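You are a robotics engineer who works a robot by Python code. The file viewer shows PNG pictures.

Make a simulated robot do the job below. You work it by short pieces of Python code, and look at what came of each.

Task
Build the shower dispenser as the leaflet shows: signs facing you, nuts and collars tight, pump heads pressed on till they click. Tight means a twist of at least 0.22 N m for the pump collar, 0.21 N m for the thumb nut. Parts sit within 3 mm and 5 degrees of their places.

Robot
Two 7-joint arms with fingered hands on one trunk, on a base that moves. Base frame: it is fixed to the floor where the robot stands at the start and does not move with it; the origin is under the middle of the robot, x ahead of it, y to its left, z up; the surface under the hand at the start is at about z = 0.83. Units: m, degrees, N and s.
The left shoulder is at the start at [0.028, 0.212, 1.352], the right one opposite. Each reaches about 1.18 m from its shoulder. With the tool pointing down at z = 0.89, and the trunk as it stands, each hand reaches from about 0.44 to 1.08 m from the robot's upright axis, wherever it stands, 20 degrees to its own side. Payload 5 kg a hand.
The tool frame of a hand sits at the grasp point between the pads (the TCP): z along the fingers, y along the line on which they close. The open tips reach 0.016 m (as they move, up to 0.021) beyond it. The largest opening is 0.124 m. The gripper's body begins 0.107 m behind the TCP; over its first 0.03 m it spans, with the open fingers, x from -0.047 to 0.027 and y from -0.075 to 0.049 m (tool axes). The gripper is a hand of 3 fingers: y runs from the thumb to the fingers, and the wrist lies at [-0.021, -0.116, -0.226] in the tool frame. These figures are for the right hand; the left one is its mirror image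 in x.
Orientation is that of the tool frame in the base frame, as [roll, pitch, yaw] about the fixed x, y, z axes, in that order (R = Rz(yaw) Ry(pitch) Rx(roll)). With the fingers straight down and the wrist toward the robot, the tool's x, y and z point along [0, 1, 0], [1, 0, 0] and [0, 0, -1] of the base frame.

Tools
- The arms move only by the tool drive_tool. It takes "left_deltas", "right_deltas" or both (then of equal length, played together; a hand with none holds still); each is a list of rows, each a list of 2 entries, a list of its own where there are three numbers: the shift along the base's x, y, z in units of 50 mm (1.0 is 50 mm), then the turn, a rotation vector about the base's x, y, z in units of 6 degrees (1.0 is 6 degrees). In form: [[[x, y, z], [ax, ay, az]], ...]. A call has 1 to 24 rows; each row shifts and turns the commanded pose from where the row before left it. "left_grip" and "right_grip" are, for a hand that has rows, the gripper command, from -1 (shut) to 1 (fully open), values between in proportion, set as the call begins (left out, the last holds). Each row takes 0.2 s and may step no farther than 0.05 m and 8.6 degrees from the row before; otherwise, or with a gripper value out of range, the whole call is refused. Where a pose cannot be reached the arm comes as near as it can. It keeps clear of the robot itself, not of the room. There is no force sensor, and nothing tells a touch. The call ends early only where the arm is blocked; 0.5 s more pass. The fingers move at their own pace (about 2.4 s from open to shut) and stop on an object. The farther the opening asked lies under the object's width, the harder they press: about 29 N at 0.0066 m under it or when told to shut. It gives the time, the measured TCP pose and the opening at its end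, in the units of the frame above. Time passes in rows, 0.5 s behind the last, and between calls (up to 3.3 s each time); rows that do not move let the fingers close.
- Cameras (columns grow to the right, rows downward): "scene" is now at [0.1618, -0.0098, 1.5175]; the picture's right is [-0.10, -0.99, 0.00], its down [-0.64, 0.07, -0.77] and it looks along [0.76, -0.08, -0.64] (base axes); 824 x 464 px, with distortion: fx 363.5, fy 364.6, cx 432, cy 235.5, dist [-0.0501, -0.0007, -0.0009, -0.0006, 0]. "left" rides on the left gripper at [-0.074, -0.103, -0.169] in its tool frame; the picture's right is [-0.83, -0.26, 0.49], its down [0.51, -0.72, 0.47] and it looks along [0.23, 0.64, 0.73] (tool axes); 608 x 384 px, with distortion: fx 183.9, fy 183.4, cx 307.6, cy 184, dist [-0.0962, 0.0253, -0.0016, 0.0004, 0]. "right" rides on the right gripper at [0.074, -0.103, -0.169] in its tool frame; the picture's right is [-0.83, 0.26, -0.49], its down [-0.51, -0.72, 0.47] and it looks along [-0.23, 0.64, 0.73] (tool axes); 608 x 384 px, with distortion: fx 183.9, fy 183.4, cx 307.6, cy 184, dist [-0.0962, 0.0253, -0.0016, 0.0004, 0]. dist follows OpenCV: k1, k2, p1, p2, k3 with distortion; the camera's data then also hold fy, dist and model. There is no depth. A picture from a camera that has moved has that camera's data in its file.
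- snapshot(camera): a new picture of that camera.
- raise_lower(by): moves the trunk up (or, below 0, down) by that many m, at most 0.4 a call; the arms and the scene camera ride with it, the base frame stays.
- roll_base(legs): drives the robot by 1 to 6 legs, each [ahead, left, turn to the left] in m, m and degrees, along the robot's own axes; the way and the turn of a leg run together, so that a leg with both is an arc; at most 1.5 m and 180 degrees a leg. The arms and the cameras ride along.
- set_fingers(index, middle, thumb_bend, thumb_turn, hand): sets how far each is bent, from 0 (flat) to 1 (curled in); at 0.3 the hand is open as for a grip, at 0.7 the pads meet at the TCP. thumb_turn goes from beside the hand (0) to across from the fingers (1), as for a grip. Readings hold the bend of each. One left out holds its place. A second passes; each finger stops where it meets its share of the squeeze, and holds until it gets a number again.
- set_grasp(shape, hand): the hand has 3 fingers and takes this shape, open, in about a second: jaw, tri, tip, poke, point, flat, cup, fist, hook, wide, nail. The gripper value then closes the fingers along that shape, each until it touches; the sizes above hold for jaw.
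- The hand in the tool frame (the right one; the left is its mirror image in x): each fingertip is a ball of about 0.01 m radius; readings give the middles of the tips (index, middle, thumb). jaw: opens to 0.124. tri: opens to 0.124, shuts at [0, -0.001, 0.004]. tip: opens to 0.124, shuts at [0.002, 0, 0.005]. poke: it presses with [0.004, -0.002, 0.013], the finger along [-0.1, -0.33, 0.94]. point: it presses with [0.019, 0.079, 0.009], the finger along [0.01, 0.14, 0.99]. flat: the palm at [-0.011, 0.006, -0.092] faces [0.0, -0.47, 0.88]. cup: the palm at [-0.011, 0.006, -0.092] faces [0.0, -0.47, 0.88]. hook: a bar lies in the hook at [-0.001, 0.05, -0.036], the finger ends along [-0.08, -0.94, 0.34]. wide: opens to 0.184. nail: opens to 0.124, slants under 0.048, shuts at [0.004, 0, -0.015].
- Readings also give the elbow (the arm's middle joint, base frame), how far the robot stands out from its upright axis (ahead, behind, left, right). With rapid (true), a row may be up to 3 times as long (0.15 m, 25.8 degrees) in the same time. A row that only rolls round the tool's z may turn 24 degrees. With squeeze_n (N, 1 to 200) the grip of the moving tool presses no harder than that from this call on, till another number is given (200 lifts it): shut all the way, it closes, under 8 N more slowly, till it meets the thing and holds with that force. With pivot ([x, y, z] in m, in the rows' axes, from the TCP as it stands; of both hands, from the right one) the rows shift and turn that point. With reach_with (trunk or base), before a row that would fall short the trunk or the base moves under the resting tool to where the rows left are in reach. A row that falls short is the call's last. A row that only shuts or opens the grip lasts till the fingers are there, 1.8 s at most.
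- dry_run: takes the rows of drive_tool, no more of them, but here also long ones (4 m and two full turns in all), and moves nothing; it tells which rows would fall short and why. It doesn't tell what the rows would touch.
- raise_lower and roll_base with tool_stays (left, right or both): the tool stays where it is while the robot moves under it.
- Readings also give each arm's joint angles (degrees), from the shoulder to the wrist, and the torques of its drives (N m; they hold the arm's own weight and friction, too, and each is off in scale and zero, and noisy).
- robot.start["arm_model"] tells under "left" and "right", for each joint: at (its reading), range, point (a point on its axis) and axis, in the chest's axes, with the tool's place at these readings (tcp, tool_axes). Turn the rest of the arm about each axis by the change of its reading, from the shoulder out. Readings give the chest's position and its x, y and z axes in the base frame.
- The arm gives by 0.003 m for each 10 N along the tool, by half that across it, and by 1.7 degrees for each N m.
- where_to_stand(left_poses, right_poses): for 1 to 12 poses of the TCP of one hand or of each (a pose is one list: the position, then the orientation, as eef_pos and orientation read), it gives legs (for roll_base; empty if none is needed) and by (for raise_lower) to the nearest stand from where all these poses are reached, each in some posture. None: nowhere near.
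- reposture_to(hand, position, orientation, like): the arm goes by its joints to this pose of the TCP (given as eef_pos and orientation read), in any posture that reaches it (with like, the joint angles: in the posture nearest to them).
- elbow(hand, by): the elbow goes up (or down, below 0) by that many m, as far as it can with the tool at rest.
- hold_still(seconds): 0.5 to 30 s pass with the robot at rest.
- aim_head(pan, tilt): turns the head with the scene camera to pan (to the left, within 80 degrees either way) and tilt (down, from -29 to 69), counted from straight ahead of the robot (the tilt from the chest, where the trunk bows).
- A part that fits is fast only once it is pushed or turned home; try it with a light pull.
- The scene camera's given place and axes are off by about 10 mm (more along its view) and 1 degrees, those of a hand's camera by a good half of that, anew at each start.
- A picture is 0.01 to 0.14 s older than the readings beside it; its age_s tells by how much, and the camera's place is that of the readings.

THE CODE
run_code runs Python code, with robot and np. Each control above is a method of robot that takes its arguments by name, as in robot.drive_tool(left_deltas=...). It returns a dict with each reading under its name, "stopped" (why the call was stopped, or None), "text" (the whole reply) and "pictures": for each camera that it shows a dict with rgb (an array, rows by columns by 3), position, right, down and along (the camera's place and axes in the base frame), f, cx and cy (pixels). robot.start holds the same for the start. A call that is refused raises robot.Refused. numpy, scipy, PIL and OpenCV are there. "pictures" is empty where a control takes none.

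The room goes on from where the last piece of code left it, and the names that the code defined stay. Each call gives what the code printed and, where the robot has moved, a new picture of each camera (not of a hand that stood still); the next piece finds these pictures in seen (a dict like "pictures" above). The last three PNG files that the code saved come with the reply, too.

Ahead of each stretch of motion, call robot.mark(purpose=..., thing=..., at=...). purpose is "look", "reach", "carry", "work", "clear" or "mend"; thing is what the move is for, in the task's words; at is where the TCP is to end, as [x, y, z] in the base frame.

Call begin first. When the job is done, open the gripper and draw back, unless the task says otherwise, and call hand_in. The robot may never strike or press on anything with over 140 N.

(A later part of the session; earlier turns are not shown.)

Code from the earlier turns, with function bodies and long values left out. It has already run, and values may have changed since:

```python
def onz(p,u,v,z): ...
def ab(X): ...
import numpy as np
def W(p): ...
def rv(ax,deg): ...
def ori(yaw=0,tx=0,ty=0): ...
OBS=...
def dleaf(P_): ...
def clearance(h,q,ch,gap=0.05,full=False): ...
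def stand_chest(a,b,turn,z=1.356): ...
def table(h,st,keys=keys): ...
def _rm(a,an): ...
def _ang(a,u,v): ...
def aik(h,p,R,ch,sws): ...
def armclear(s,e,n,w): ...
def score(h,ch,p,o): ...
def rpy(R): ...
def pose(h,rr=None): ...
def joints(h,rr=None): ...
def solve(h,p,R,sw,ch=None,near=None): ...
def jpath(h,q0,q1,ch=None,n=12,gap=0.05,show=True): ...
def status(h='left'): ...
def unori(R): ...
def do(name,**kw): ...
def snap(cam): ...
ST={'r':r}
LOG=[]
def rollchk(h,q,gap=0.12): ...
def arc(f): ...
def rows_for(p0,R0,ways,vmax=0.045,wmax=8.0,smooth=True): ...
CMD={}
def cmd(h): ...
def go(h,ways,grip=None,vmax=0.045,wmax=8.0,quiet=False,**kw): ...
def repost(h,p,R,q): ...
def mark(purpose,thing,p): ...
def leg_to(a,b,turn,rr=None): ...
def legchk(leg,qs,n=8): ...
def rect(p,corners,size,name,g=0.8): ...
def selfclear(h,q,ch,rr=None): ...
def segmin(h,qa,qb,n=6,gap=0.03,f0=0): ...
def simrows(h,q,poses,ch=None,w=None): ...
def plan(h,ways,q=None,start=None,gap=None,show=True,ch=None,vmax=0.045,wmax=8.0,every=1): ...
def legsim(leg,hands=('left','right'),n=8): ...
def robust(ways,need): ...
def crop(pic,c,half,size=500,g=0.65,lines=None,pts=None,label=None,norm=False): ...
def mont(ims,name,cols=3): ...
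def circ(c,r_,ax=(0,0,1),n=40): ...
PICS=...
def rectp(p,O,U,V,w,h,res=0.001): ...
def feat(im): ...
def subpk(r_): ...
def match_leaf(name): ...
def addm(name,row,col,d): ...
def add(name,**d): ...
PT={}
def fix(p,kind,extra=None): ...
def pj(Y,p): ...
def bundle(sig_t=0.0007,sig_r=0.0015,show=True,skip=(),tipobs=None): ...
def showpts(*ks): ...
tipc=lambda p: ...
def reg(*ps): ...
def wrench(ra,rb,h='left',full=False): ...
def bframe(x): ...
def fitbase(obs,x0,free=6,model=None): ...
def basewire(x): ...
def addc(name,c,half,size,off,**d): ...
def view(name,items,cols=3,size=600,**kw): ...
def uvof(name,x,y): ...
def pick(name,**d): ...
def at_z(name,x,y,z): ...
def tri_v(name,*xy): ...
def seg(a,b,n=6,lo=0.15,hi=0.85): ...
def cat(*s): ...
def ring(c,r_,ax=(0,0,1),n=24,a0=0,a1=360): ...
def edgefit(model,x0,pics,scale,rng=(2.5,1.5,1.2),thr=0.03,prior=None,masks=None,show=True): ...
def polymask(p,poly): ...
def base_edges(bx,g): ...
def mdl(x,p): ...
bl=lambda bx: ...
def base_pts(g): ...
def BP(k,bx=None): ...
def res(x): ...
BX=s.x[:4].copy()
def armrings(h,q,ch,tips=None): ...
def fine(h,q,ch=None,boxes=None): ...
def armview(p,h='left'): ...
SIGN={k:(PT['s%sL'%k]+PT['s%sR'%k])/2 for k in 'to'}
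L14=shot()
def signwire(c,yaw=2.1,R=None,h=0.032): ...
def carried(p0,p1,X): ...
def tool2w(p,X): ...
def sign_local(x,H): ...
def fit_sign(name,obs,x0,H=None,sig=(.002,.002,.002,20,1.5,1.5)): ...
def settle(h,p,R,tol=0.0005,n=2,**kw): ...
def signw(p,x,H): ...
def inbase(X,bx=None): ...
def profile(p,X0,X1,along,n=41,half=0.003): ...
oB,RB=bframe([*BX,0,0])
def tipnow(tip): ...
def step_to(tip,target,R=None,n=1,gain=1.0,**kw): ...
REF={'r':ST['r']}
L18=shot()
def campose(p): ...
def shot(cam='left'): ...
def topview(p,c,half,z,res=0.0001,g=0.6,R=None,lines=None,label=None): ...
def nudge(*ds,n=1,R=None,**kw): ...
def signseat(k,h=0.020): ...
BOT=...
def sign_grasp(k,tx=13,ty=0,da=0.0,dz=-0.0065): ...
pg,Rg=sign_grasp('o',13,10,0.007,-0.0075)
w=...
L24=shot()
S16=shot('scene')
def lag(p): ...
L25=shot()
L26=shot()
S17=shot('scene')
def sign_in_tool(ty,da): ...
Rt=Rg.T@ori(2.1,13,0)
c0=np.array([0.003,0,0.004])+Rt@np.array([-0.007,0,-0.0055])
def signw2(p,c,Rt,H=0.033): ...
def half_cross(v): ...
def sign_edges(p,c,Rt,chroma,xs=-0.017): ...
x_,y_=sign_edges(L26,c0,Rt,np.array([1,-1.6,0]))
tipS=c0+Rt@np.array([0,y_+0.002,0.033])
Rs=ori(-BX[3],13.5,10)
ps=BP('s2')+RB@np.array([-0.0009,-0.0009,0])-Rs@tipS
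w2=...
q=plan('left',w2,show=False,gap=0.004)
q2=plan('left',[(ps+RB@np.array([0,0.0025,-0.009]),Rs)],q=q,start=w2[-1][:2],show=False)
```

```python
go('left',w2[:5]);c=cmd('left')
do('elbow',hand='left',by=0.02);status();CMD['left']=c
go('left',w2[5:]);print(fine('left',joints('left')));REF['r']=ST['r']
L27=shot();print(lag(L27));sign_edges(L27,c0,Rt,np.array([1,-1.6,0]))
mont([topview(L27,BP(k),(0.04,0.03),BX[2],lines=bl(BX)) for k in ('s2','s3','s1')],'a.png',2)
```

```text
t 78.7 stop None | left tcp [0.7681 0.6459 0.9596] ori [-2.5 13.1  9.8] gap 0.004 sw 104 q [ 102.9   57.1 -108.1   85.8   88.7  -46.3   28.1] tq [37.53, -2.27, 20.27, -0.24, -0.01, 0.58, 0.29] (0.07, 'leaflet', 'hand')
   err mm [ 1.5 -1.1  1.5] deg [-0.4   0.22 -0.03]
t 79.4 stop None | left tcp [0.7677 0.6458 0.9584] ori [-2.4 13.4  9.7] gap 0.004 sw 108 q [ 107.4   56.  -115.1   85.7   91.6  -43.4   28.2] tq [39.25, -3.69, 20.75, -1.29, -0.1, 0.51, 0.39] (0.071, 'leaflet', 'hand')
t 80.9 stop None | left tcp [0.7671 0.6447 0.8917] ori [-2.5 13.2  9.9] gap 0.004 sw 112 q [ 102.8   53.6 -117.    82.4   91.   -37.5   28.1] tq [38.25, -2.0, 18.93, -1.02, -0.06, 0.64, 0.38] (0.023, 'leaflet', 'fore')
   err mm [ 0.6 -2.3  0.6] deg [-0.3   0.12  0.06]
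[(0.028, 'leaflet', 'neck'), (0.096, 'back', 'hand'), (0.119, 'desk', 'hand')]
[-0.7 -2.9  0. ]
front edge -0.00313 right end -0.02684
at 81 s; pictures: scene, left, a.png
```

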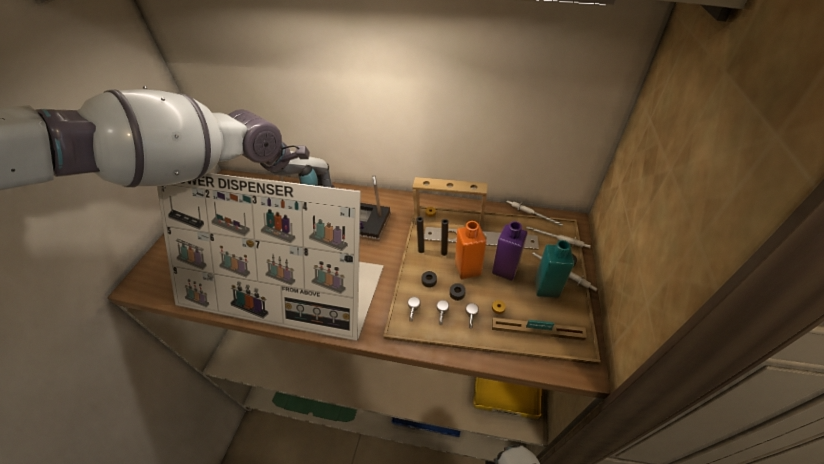

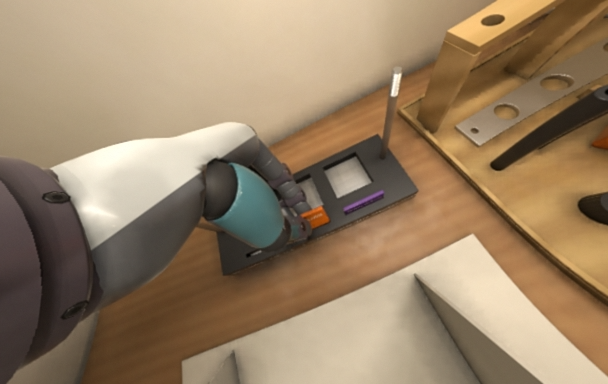

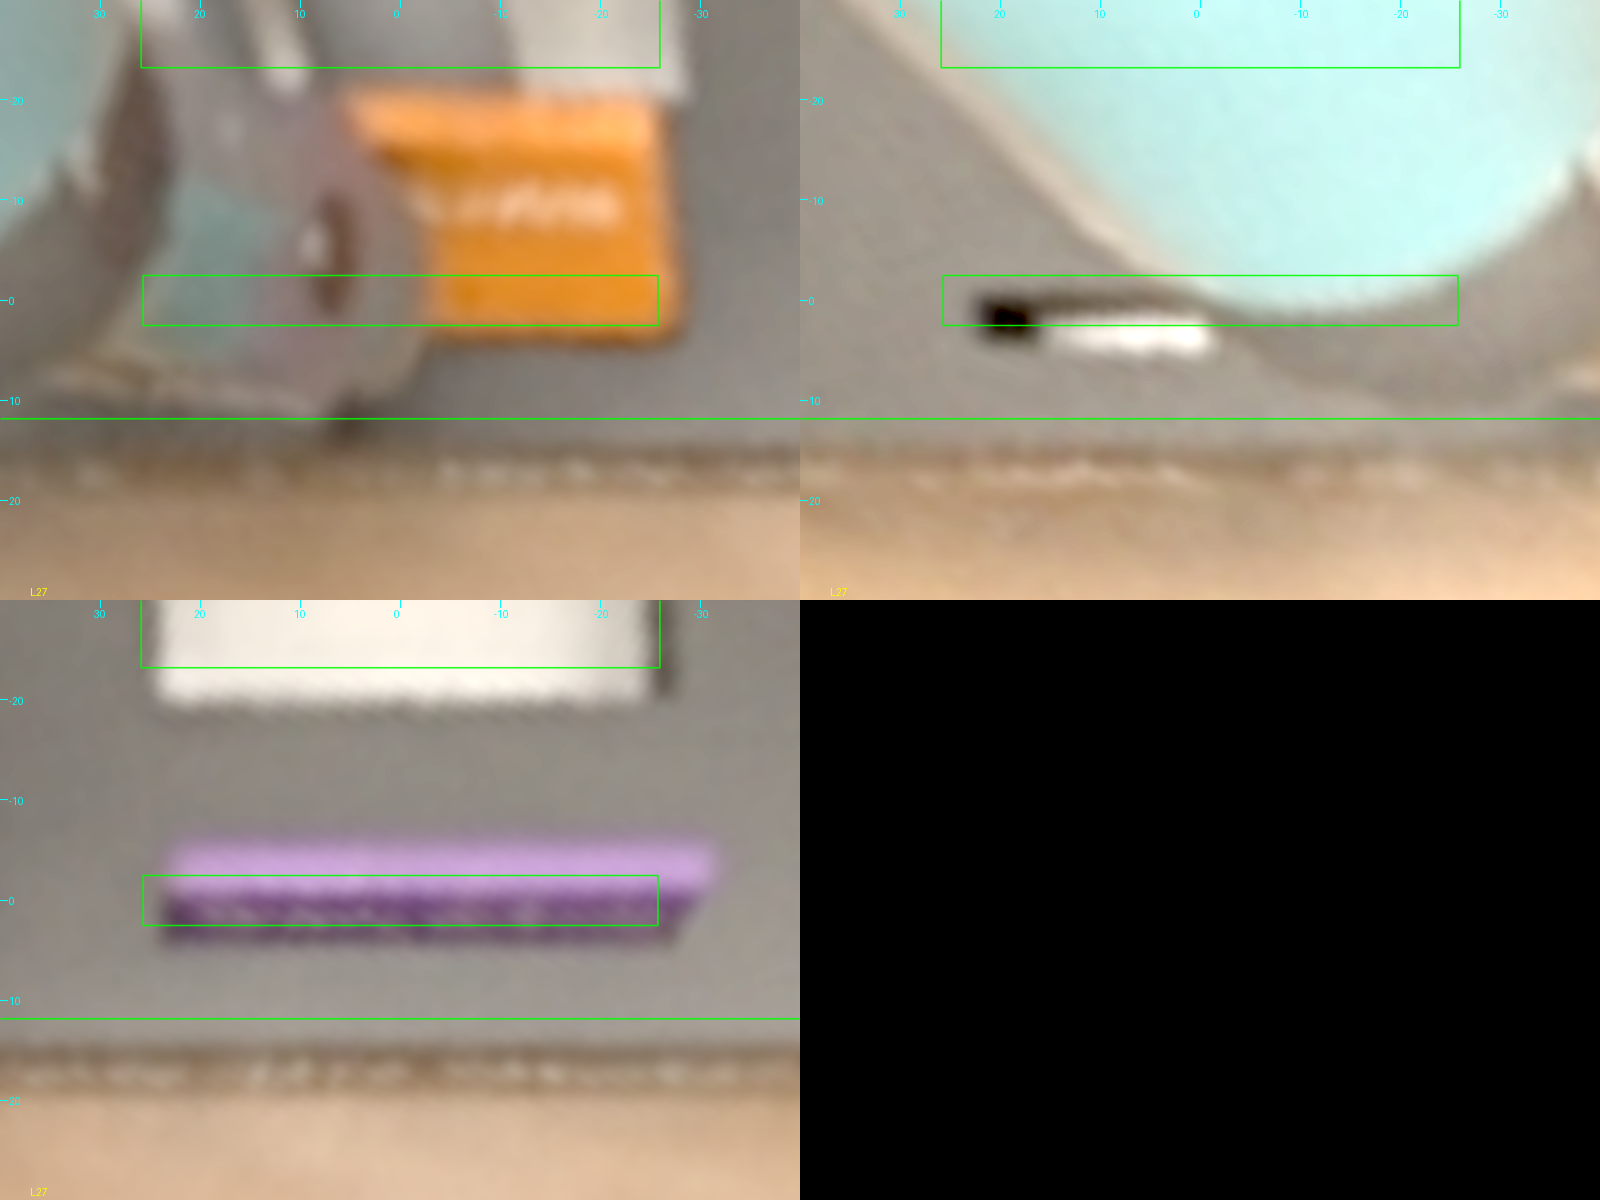

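```python
nudge((0.8,-0.8,-1),(0,0,-6,2));L28=shot()
mont([topview(L28,BP(k),(0.04,0.03),BX[2],lines=bl(BX)) for k in ('s2','s3')],'a.png',2)
```

```text
t 81.9 off cmd mm [0.6 2.6 0.8] F [ 0.2 -0.7  1.1] gap 0.004 tq [-0.63, -0.13, 0.56, 0.36]
at 82 s; pictures: scene, left, a.png
```

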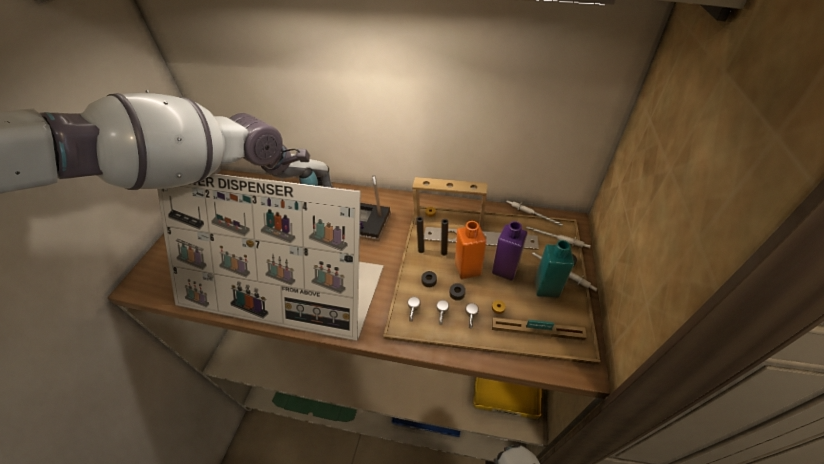

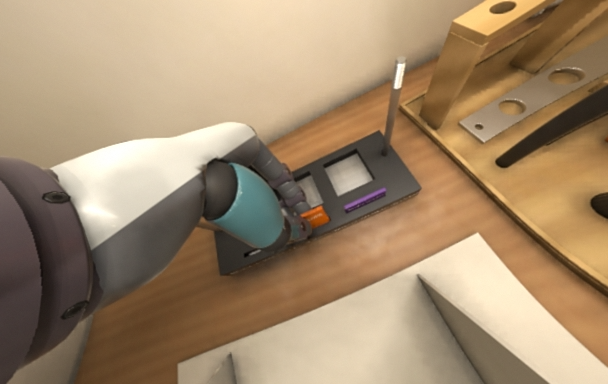

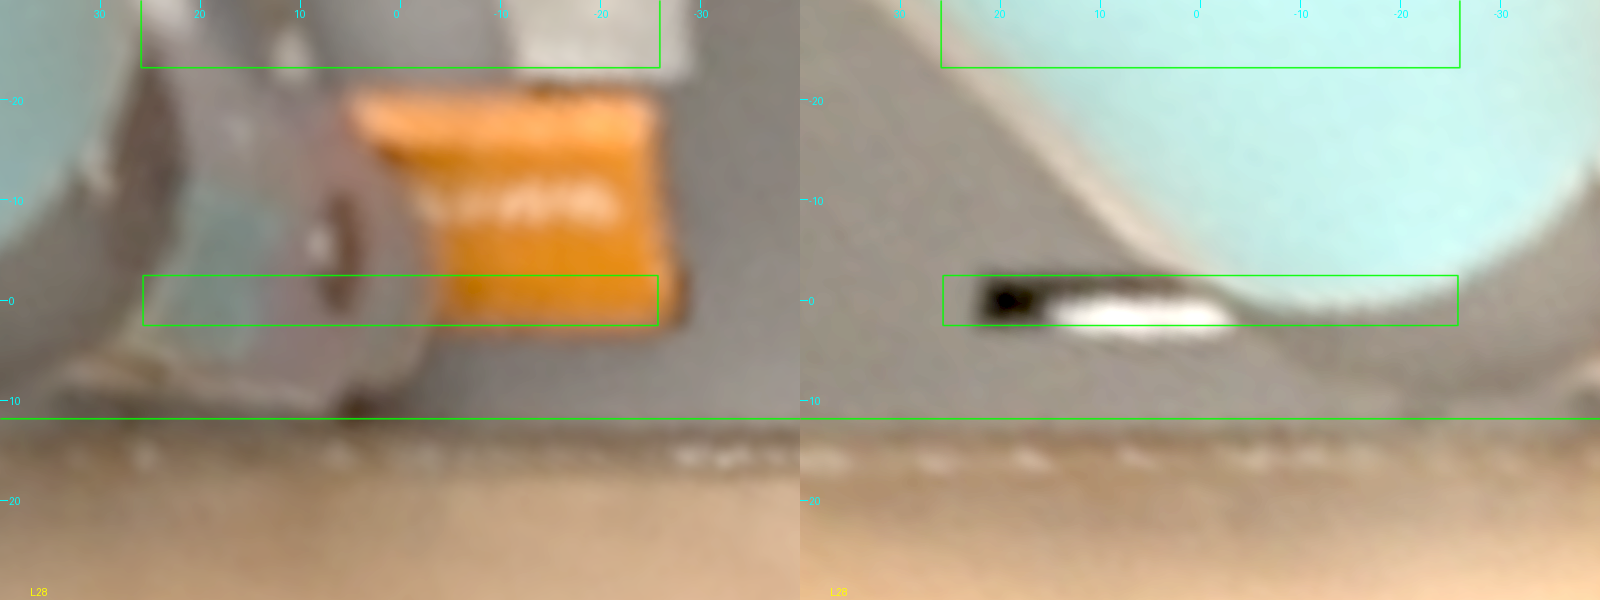

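```python
print('entry: cmd tip in base',(inbase(cmd('left')[0]+cmd('left')[1]@tipS)-inbase(BP('s2'))).round(4))
nudge((0,2.5,-5,2));print(fine('left',joints('left')))
F=wrench(REF['r'],ST['r'])
assert F[2]>-3.5
mark('clear','orange sign',pose('left')[0]+[0,0,0.05])
nudge((0,0,0),grip=-0.74)
nudge((0,-3,25),(0,-2,25));L29=shot()
pg,Rg=sign_grasp('t',13,0,-0.004,-0.007)
w=[(W([0.74,0.635,1.01]),ori(-2,13,8)),(W([0.59,0.61,1.03]),ori(-1,13,4)),(W([0.45,0.50,1.04]),Rg),(W([0.29,0.435,0.99]),Rg),(pg+W([0,-0.004,0.06]),Rg),(pg+W([0,0,0.025]),Rg,2)]
q=plan('left',w,show=False);print(fine('left',q,boxes=BOT))
mark('reach','teal sign',pg)
go('left',w,grip=-0.76);L30=shot();print(lag(L30))
view('a',[(L29,BP('s2')+W([-0.03,0,0]),(50,40),dict(g=0.5,lines=signseat('s1')+signseat('s2'))),(L30,(310,220),(35,28),dict(norm=True,lines=signwire(SIGN['t'],h=0.021),pts=tipc(L30)))],2,880)
```

```text
entry: cmd tip in base [-0.0001 -0.0017 -0.004 ]
  t 82.7 off cmd mm [0.4 0.7 0.9] F [-0.   0.1 -2.9] gap 0.0041 tq [-1.01, -0.07, 0.45, 0.25]
[(0.019, 'leaflet', 'neck'), (0.097, 'back', 'hand'), (0.109, 'desk', 'hand')]
  t 84.3 off cmd mm [0.3 2.  0. ] F [ 0.4 -0.3  0.2] gap 0.0152 tq [-1.56, -0.09, 0.5, 0.45]
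  t 85.2 off cmd mm [1.  0.7 0.3] F [ 0.3 -1.2  2.1] gap 0.0157 tq [-1.53, 0.08, 0.46, 0.34]
rows 18 worst (0.025, 'rightwall', 'cam') joint margin 24 q end [ 104.    9. -117.  109.   56.  -71.  110.]
[(0.012, 'teal', 'hand'), (0.029, 'rightwall', 'cam'), (0.038, 'jamb', 'cam')]
t 89.3 stop None | left tcp [0.2352 0.4427 0.892 ] ori [ 2.  13.1 -0.1] gap 0.0157 sw 108 q [ 103.5    9.2 -117.5  108.4   55.6  -70.3  109.8] tq [39.14, -1.57, 18.51, 1.66, -0.97, -0.63, 0.41] (0.025, 'rightwall', 'cam')
   err mm [ 2.  -1.2 -2.1] deg [ 0.1  0.1 -0.1]
[ 1.1 -0.3 -2.7]
at 89 s; pictures: scene, left, a.png
```

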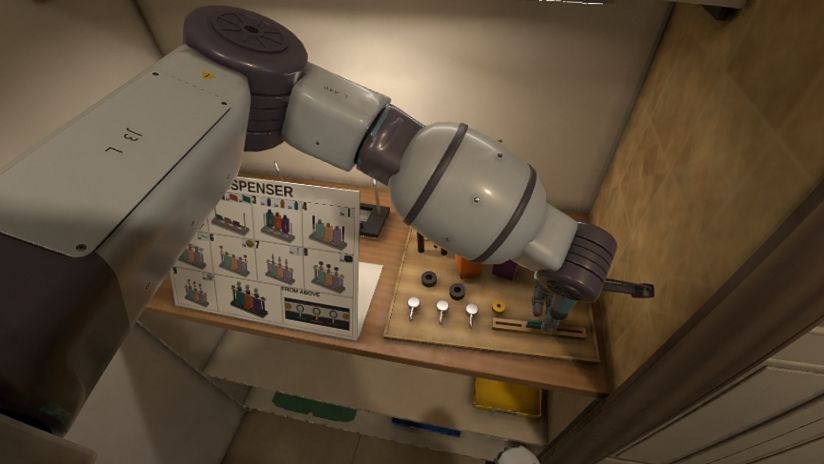

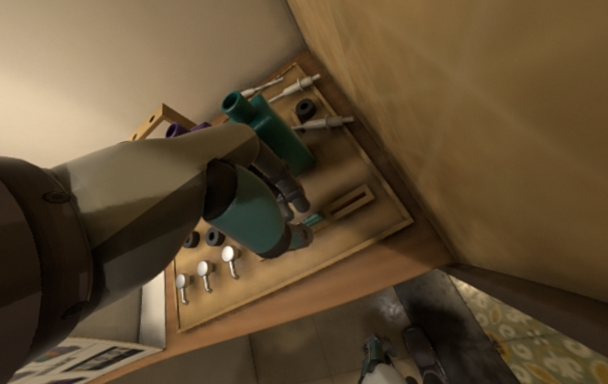

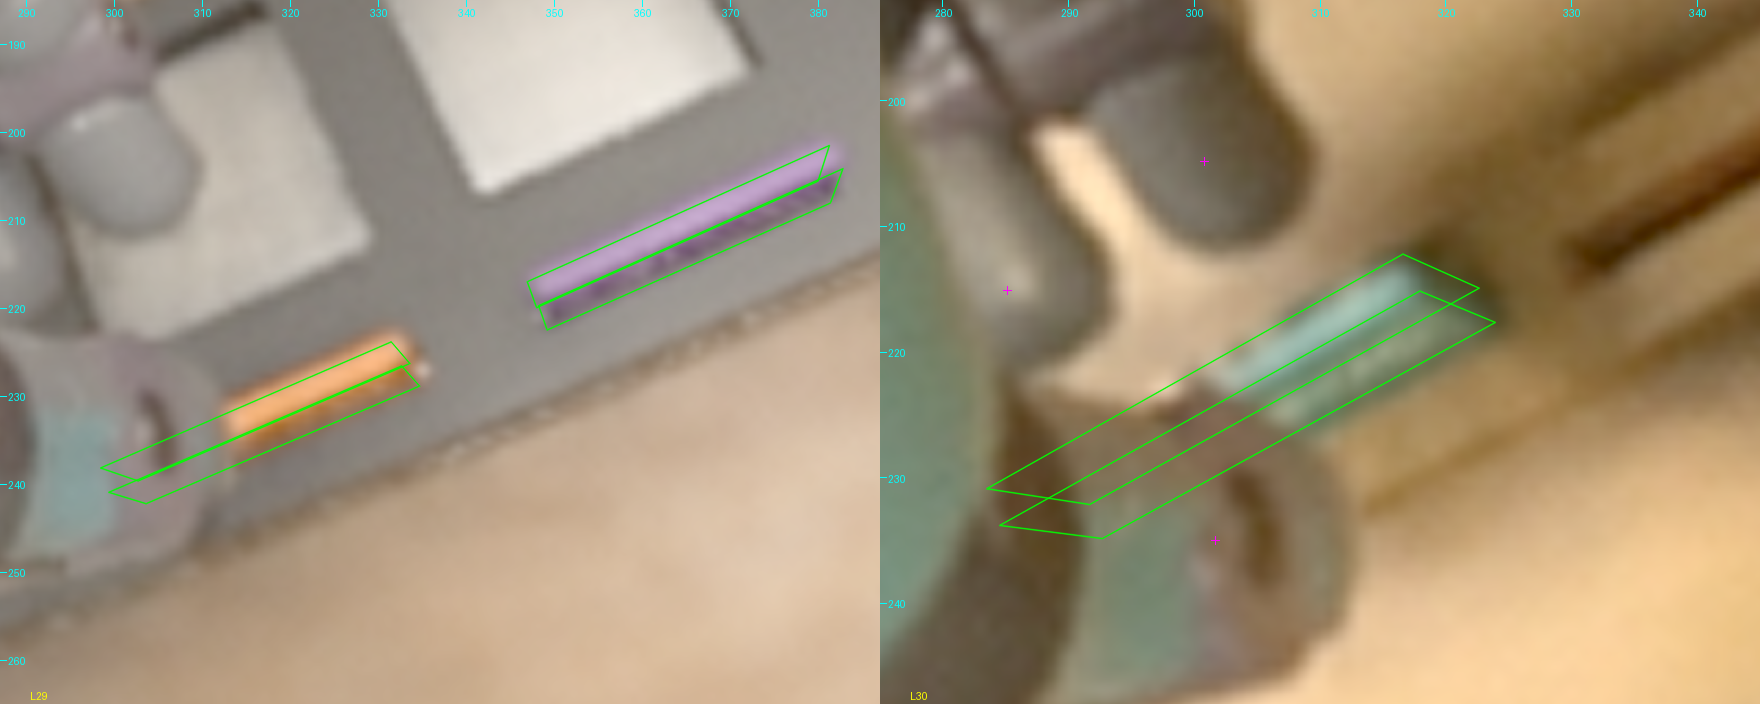

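```python
go('left',[(pg,Rg,3)],quiet=True);REF['r']=ST['r']
go('left',[(pg,Rg,1)],grip=-1,squeeze_n=14);print(ST['r']['left_fingertips'],wrench(REF['r'],ST['r']))
mark('carry','teal sign',BP('s3')+[0,0,0.025])
go('left',[(pg+[0,0,0.016],Rg,2),(pg+W([0.005,-0.005,0.05]),Rg,2)]);L31=shot();S18=shot('scene')
assert 0.0005<ST['r']['left_finger_gap']<0.006
Rt=np.eye(3);c0=np.array([0.007,0,-0.001])
x_,y_=sign_edges(L31,c0,Rt,np.array([-1,0.3,0.7]),xs=-0.018)
view('a',[(L31,(312,217),(35,28),dict(lines=signw2(L31,c0,Rt),norm=True)),(S18,tool2w(L31,c0),(25,20),dict(lines=signw2(L31,c0,Rt),norm=True))],2,700)
```

```text
t 92.0 stop None | left tcp [0.2339 0.4445 0.8677] ori [ 2.1 12.7  0.1] gap 0.0029 sw 104 q [  99.4    9.9 -116.   107.1   52.   -71.9  108.8] tq [36.26, -4.72, 18.13, 5.23, 0.11, -0.28, 0.23] (0.026, 'rightwall', 'cam')
   err mm [ 0.7  0.6 -1.4] deg [-0.3  -0.09  0.  ]
[[-0.0074, 0.0114, 0.0051], [0.015, 0.008, 0.0036], [0.0001, -0.0067, 0.001]] [ 0.2 -4.8  1.3]
t 93.2 stop None | left tcp [0.2388 0.4389 0.9191] ori [ 2.  12.9  0.1] gap 0.0025 sw 104 q [ 102.4   12.  -112.7  111.3   55.5  -74.8  107.6] tq [39.05, -3.18, 19.87, 1.97, -0.86, -0.68, 0.29] (0.032, 'rightwall', 'cam')
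   err mm [0.6 0.  0. ] deg [-0.1 -0.1 -0.1]
front edge -0.00153 right end -0.02574
at 93 s; pictures: scene, left, a.png
```

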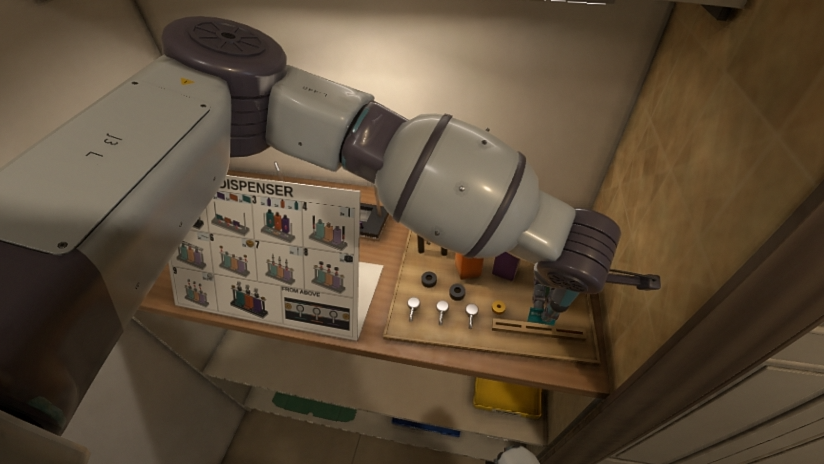

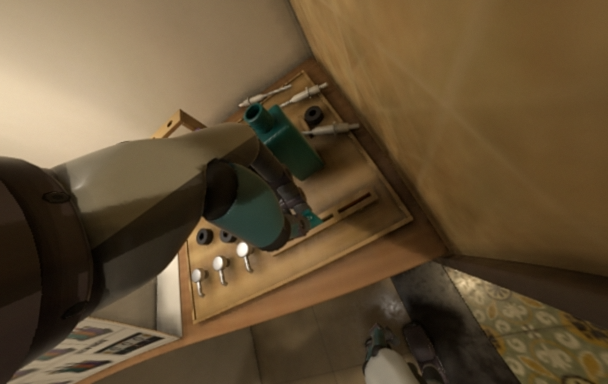

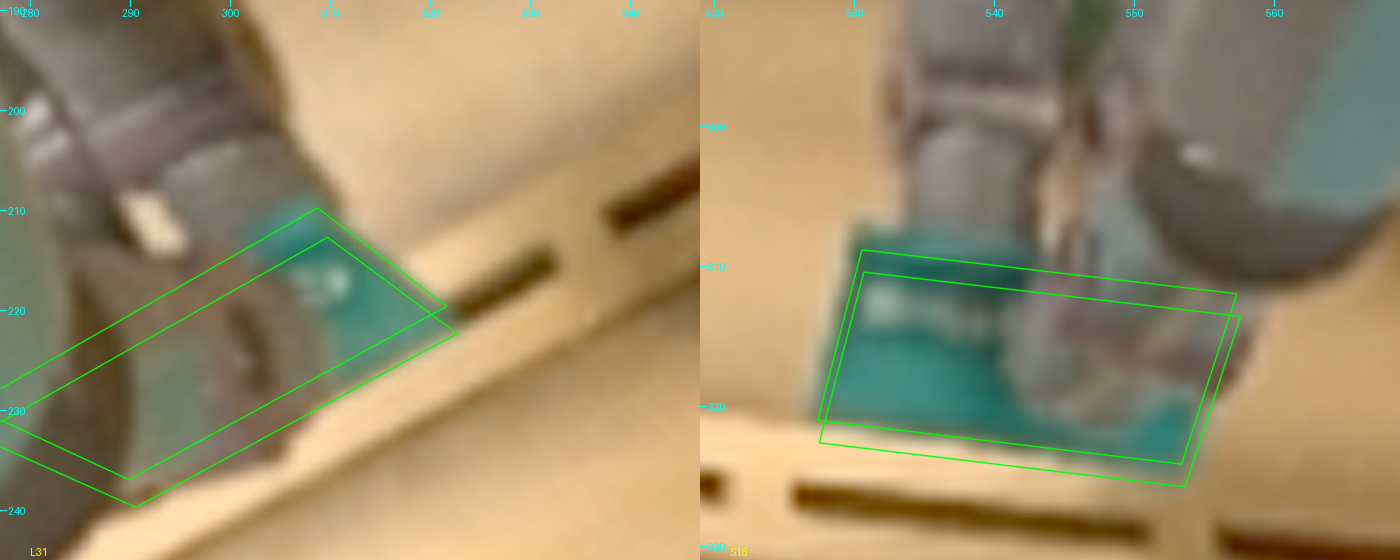

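```python
c0=np.array([0.007,0,-0.0025]);x_,y_=sign_edges(L31,c0,Rt,np.array([-1,0.3,0.7]),xs=-0.018)
tipS=c0+np.array([0,y_+0.002,0.033]);print(tipS)
Rs=ori(-BX[3],13.5,0);ps=BP('s3')+RB@np.array([-0.0005,-0.0016,0])-Rs@tipS
w2=[(W([0.30,0.435,1.0]),Rg),(W([0.45,0.51,1.04]),ori(1,13,0)),(W([0.59,0.61,1.03]),Rs),(ps+W([-0.06,-0.015,0.125]),Rs),(ps+W([-0.008,0,0.07]),Rs),(ps+[0,0,0.02],Rs,2),(ps+[0,0,0.003],Rs,3)]
q=plan('left',w2,show=False,gap=0.004);RODS={'rodL':([0.881,0.688,0],[0.889,0.697,0.986]),'rodR':([0.632,0.677,0],[0.641,0.686,0.986])};print(fine('left',q,boxes=RODS))
q2=plan('left',[(ps+RB@np.array([0,0.0025,-0.009]),Rs)],q=q,start=w2[-1][:2],show=False);print(fine('left',q2))
assert fine('left',q2)[0][0]>0.012
go('left',w2);REF['r']=ST['r']
L32=shot();print(lag(L32),fine('left',joints('left')))
mont([topview(L32,BP(k),(0.04,0.03),BX[2],lines=bl(BX)) for k in ('s3','s2')],'a.png',2)
```

```text
front edge -0.00236 right end -0.02579
[ 0.007  -0.0004  0.0305]
rows 22 worst (0.028, 'leaflet', 'fore') joint margin 24 q end [ 102.   54. -116.   80.   83.  -42.   26.]
[(0.03, 'rodL', 'hand'), (0.032, 'leaflet', 'neck'), (0.089, 'back', 'hand')]
rows 1 worst (0.017, 'leaflet', 'fore') joint margin 31 q end [ 101.   54. -116.   80.   83.  -41.   26.]
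[(0.021, 'leaflet', 'neck'), (0.092, 'back', 'hand'), (0.113, 'desk', 'hand')]
t 98.1 stop None | left tcp [0.8271 0.6494 0.8896] ori [-2.4 13.3 -0.1] gap 0.0008 sw 111 q [ 102.6   54.5 -115.8   80.5   82.6  -41.8   26.4] tq [38.07, -1.84, 18.75, -0.8, -0.31, 0.46, 0.37] (0.026, 'leaflet', 'fore')
   err mm [ 0.  -1.2  0.1] deg [-0.2   0.09  0.16]
[-0.5 -0.3 -1. ] [(0.029, 'leaflet', 'neck'), (0.092, 'back', 'hand'), (0.119, 'upshelf', 'fore')]
at 98 s; pictures: scene, left, a.png
```

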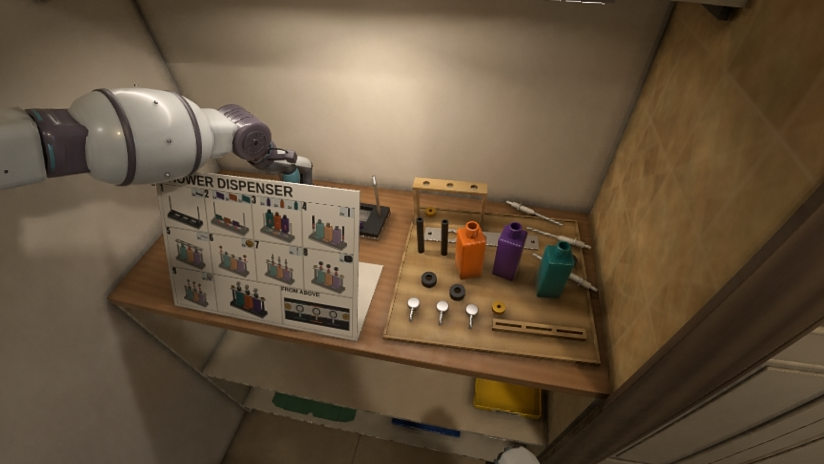

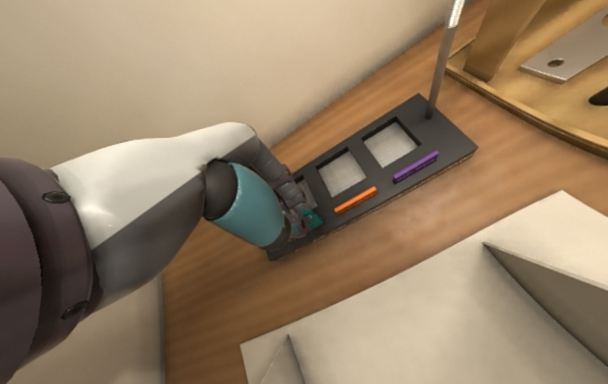

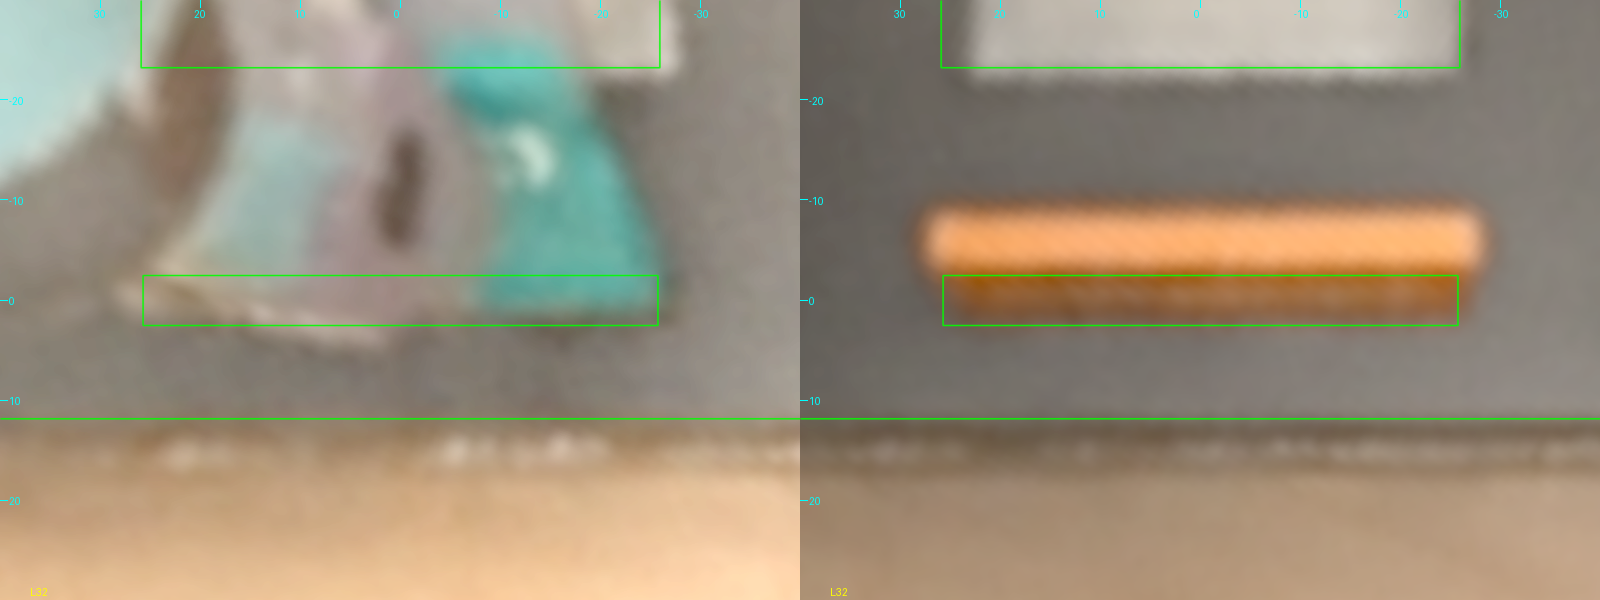

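```python
nudge((1.0,0,-1),(0,0,-6,2));L33=shot();F=wrench(REF['r'],ST['r'])
if F[2]>-2:
    nudge((0,2.5,-4,2));F=wrench(REF['r'],ST['r']);print(fine('left',joints('left')))
L34=shot()
mont([topview(p,BP(k),(0.04,0.03),BX[2],lines=bl(BX)) for p in (L33,L34) for k in ('s3','s2')],'a.png',2)
```

```text
t 99.2 off cmd mm [ 1.1 -0.9 -0.1] F [ 0.9  0.9 -1.7] gap 0.0002 tq [-1.73, -0.46, 0.45, 0.37]
  t 100.0 off cmd mm [0.8 0.6 2.5] F [ 0.2 -0.5 -5.5] gap 0.0001 tq [-0.75, -0.19, 0.02, 0.28]
[(0.023, 'leaflet', 'neck'), (0.092, 'back', 'hand'), (0.117, 'desk', 'hand')]
at 100 s; pictures: scene, left, a.png
```

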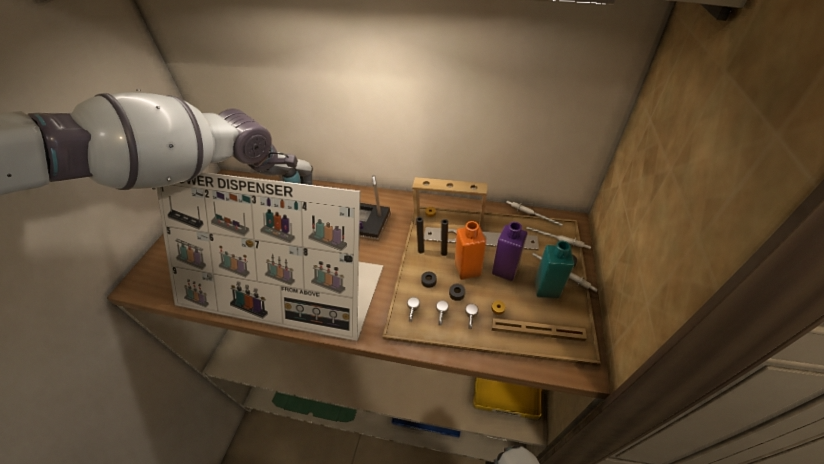

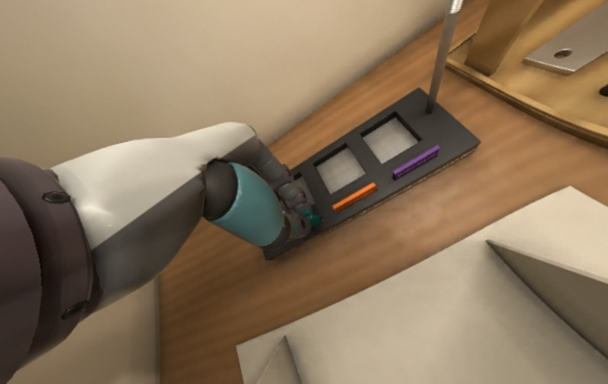

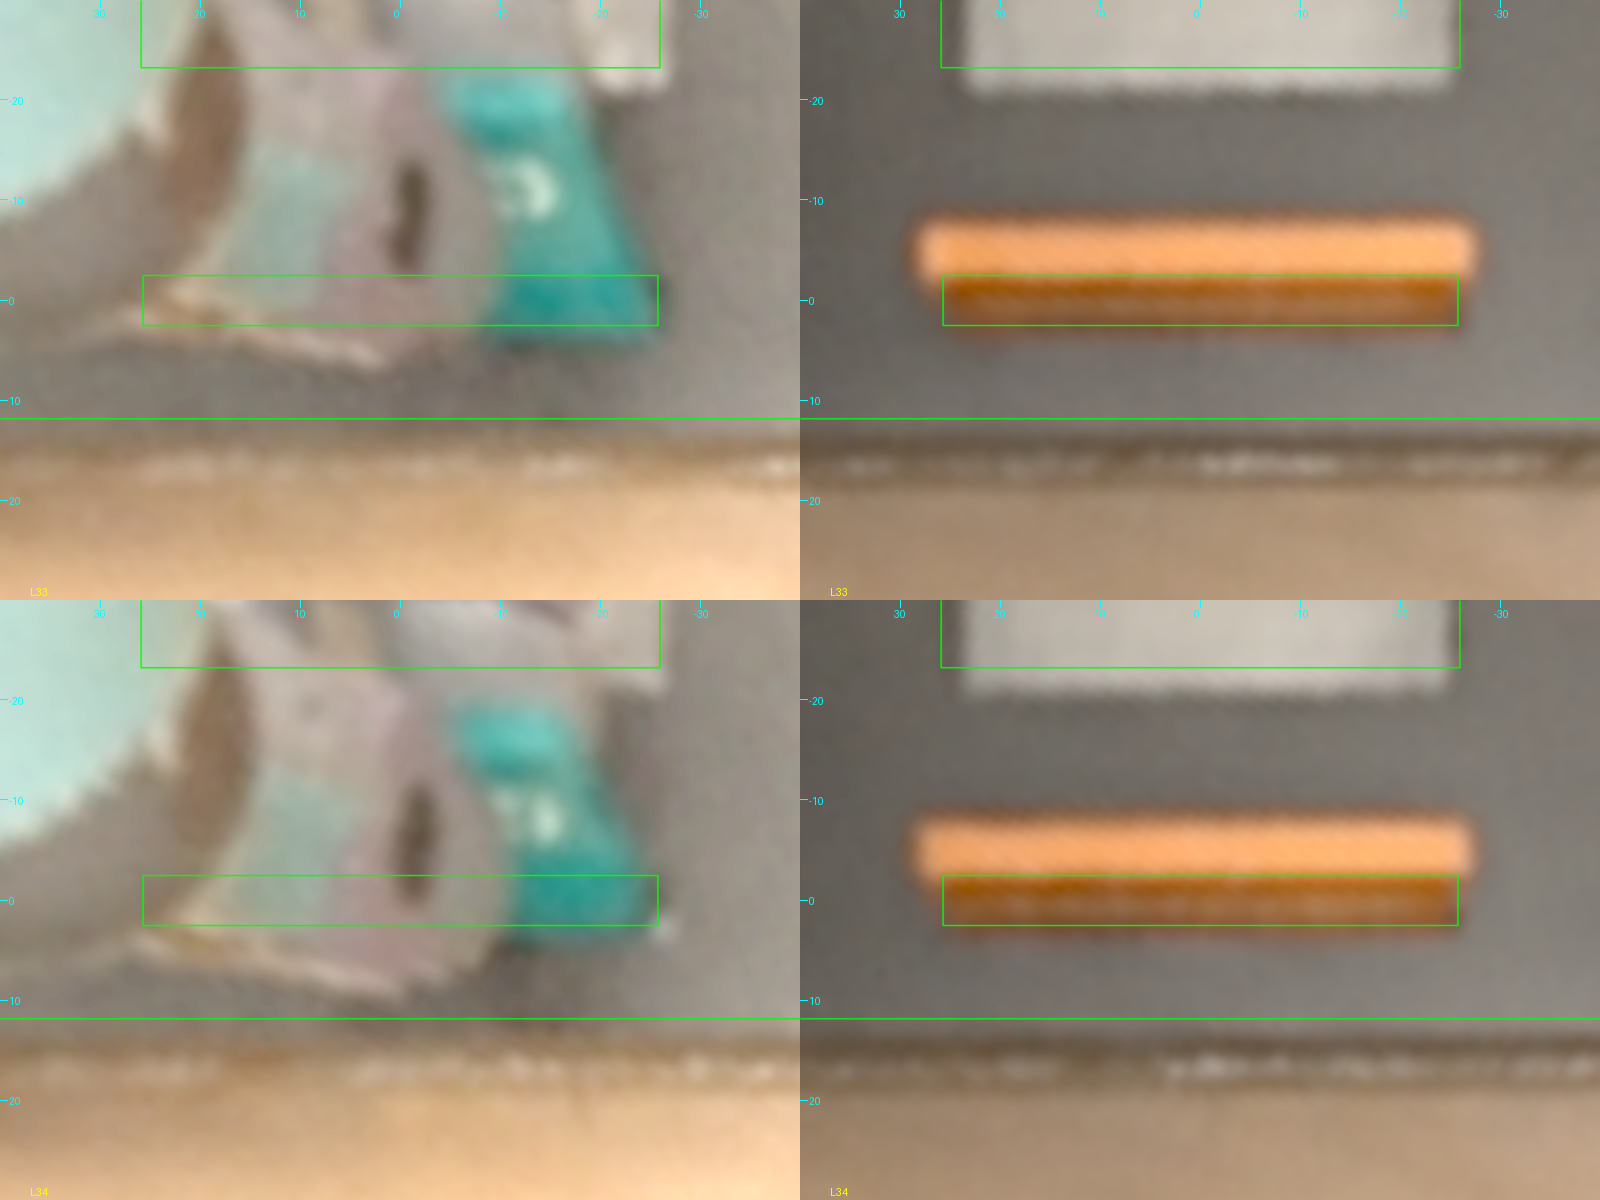

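```python
mark('clear','teal sign',pose('left')[0]+[0,0,0.05])
nudge((0,0,0),grip=-0.74)
nudge((0,-3,25),(-5,-2,30))
mark('reach','teal bottle',W([0.2225,0.55,0.94]))
w=[(W([0.80,0.635,1.0]),ori(-2,10,0))]
plan('left',w,show=False);go('left',w);L35=shot()
mont([topview(L35,BP('p2')+RB@np.array([0,0.012,0]),(0.145,0.055),BX[2],res=0.00017,lines=bl(BX)+signseat('s1')+signseat('s2')+signseat('s3')),topview(L32,BP('p2')+RB@np.array([0,0.012,0]),(0.145,0.055),BX[2],res=0.00017,lines=bl(BX))],'a.png',1)
ims=[]
for X,ps_ in ((PT['teal'],(L14,L31,PICS['S9'])),(PT['purple'],(PICS['L13'],PICS['S8'],PICS['S9'])),(PT['orange'],(PICS['L13'],PICS['R1'],PICS['S9']))):
    for p in ps_:
        p=dict(p);p['name']=p.get('name') or '';ims.append(topview(p,X,(0.045,0.045),0.955,res=0.00018,R=bframe([0,0,0,0,0,0])[1]))
mont(ims,'b.png',3)
```

```text
t 101.5 off cmd mm [ 0.3  0.7 -1.1] F [-0.1 -0.1  0.3] gap 0.016 tq [-1.28, -0.18, 0.46, 0.43]
  t 102.4 off cmd mm [-0.4  1.7 -0.8] F [-0.3 -1.8  3.4] gap 0.0166 tq [-0.76, -0.12, 0.28, 0.34]
rows 2 worst (0.058, 'upshelf', 'wrist') joint margin 32 q end [ 111.   60. -114.   92.   78.  -49.   33.]
t 103.7 stop None | left tcp [0.7987 0.6337 1.0006] ori [-1.8 10.  -0.1] gap 0.0166 sw 106 q [ 111.6   59.6 -114.9   92.4   78.   -48.5   33.9] tq [35.02, -6.7, 20.75, -1.5, -0.27, 0.51, 0.33] (0.058, 'upshelf', 'wrist')
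   err mm [-1.3 -1.3  0.6] deg [-0.   0.1  0.2]
at 104 s; pictures: scene, left, a.png, b.png
```

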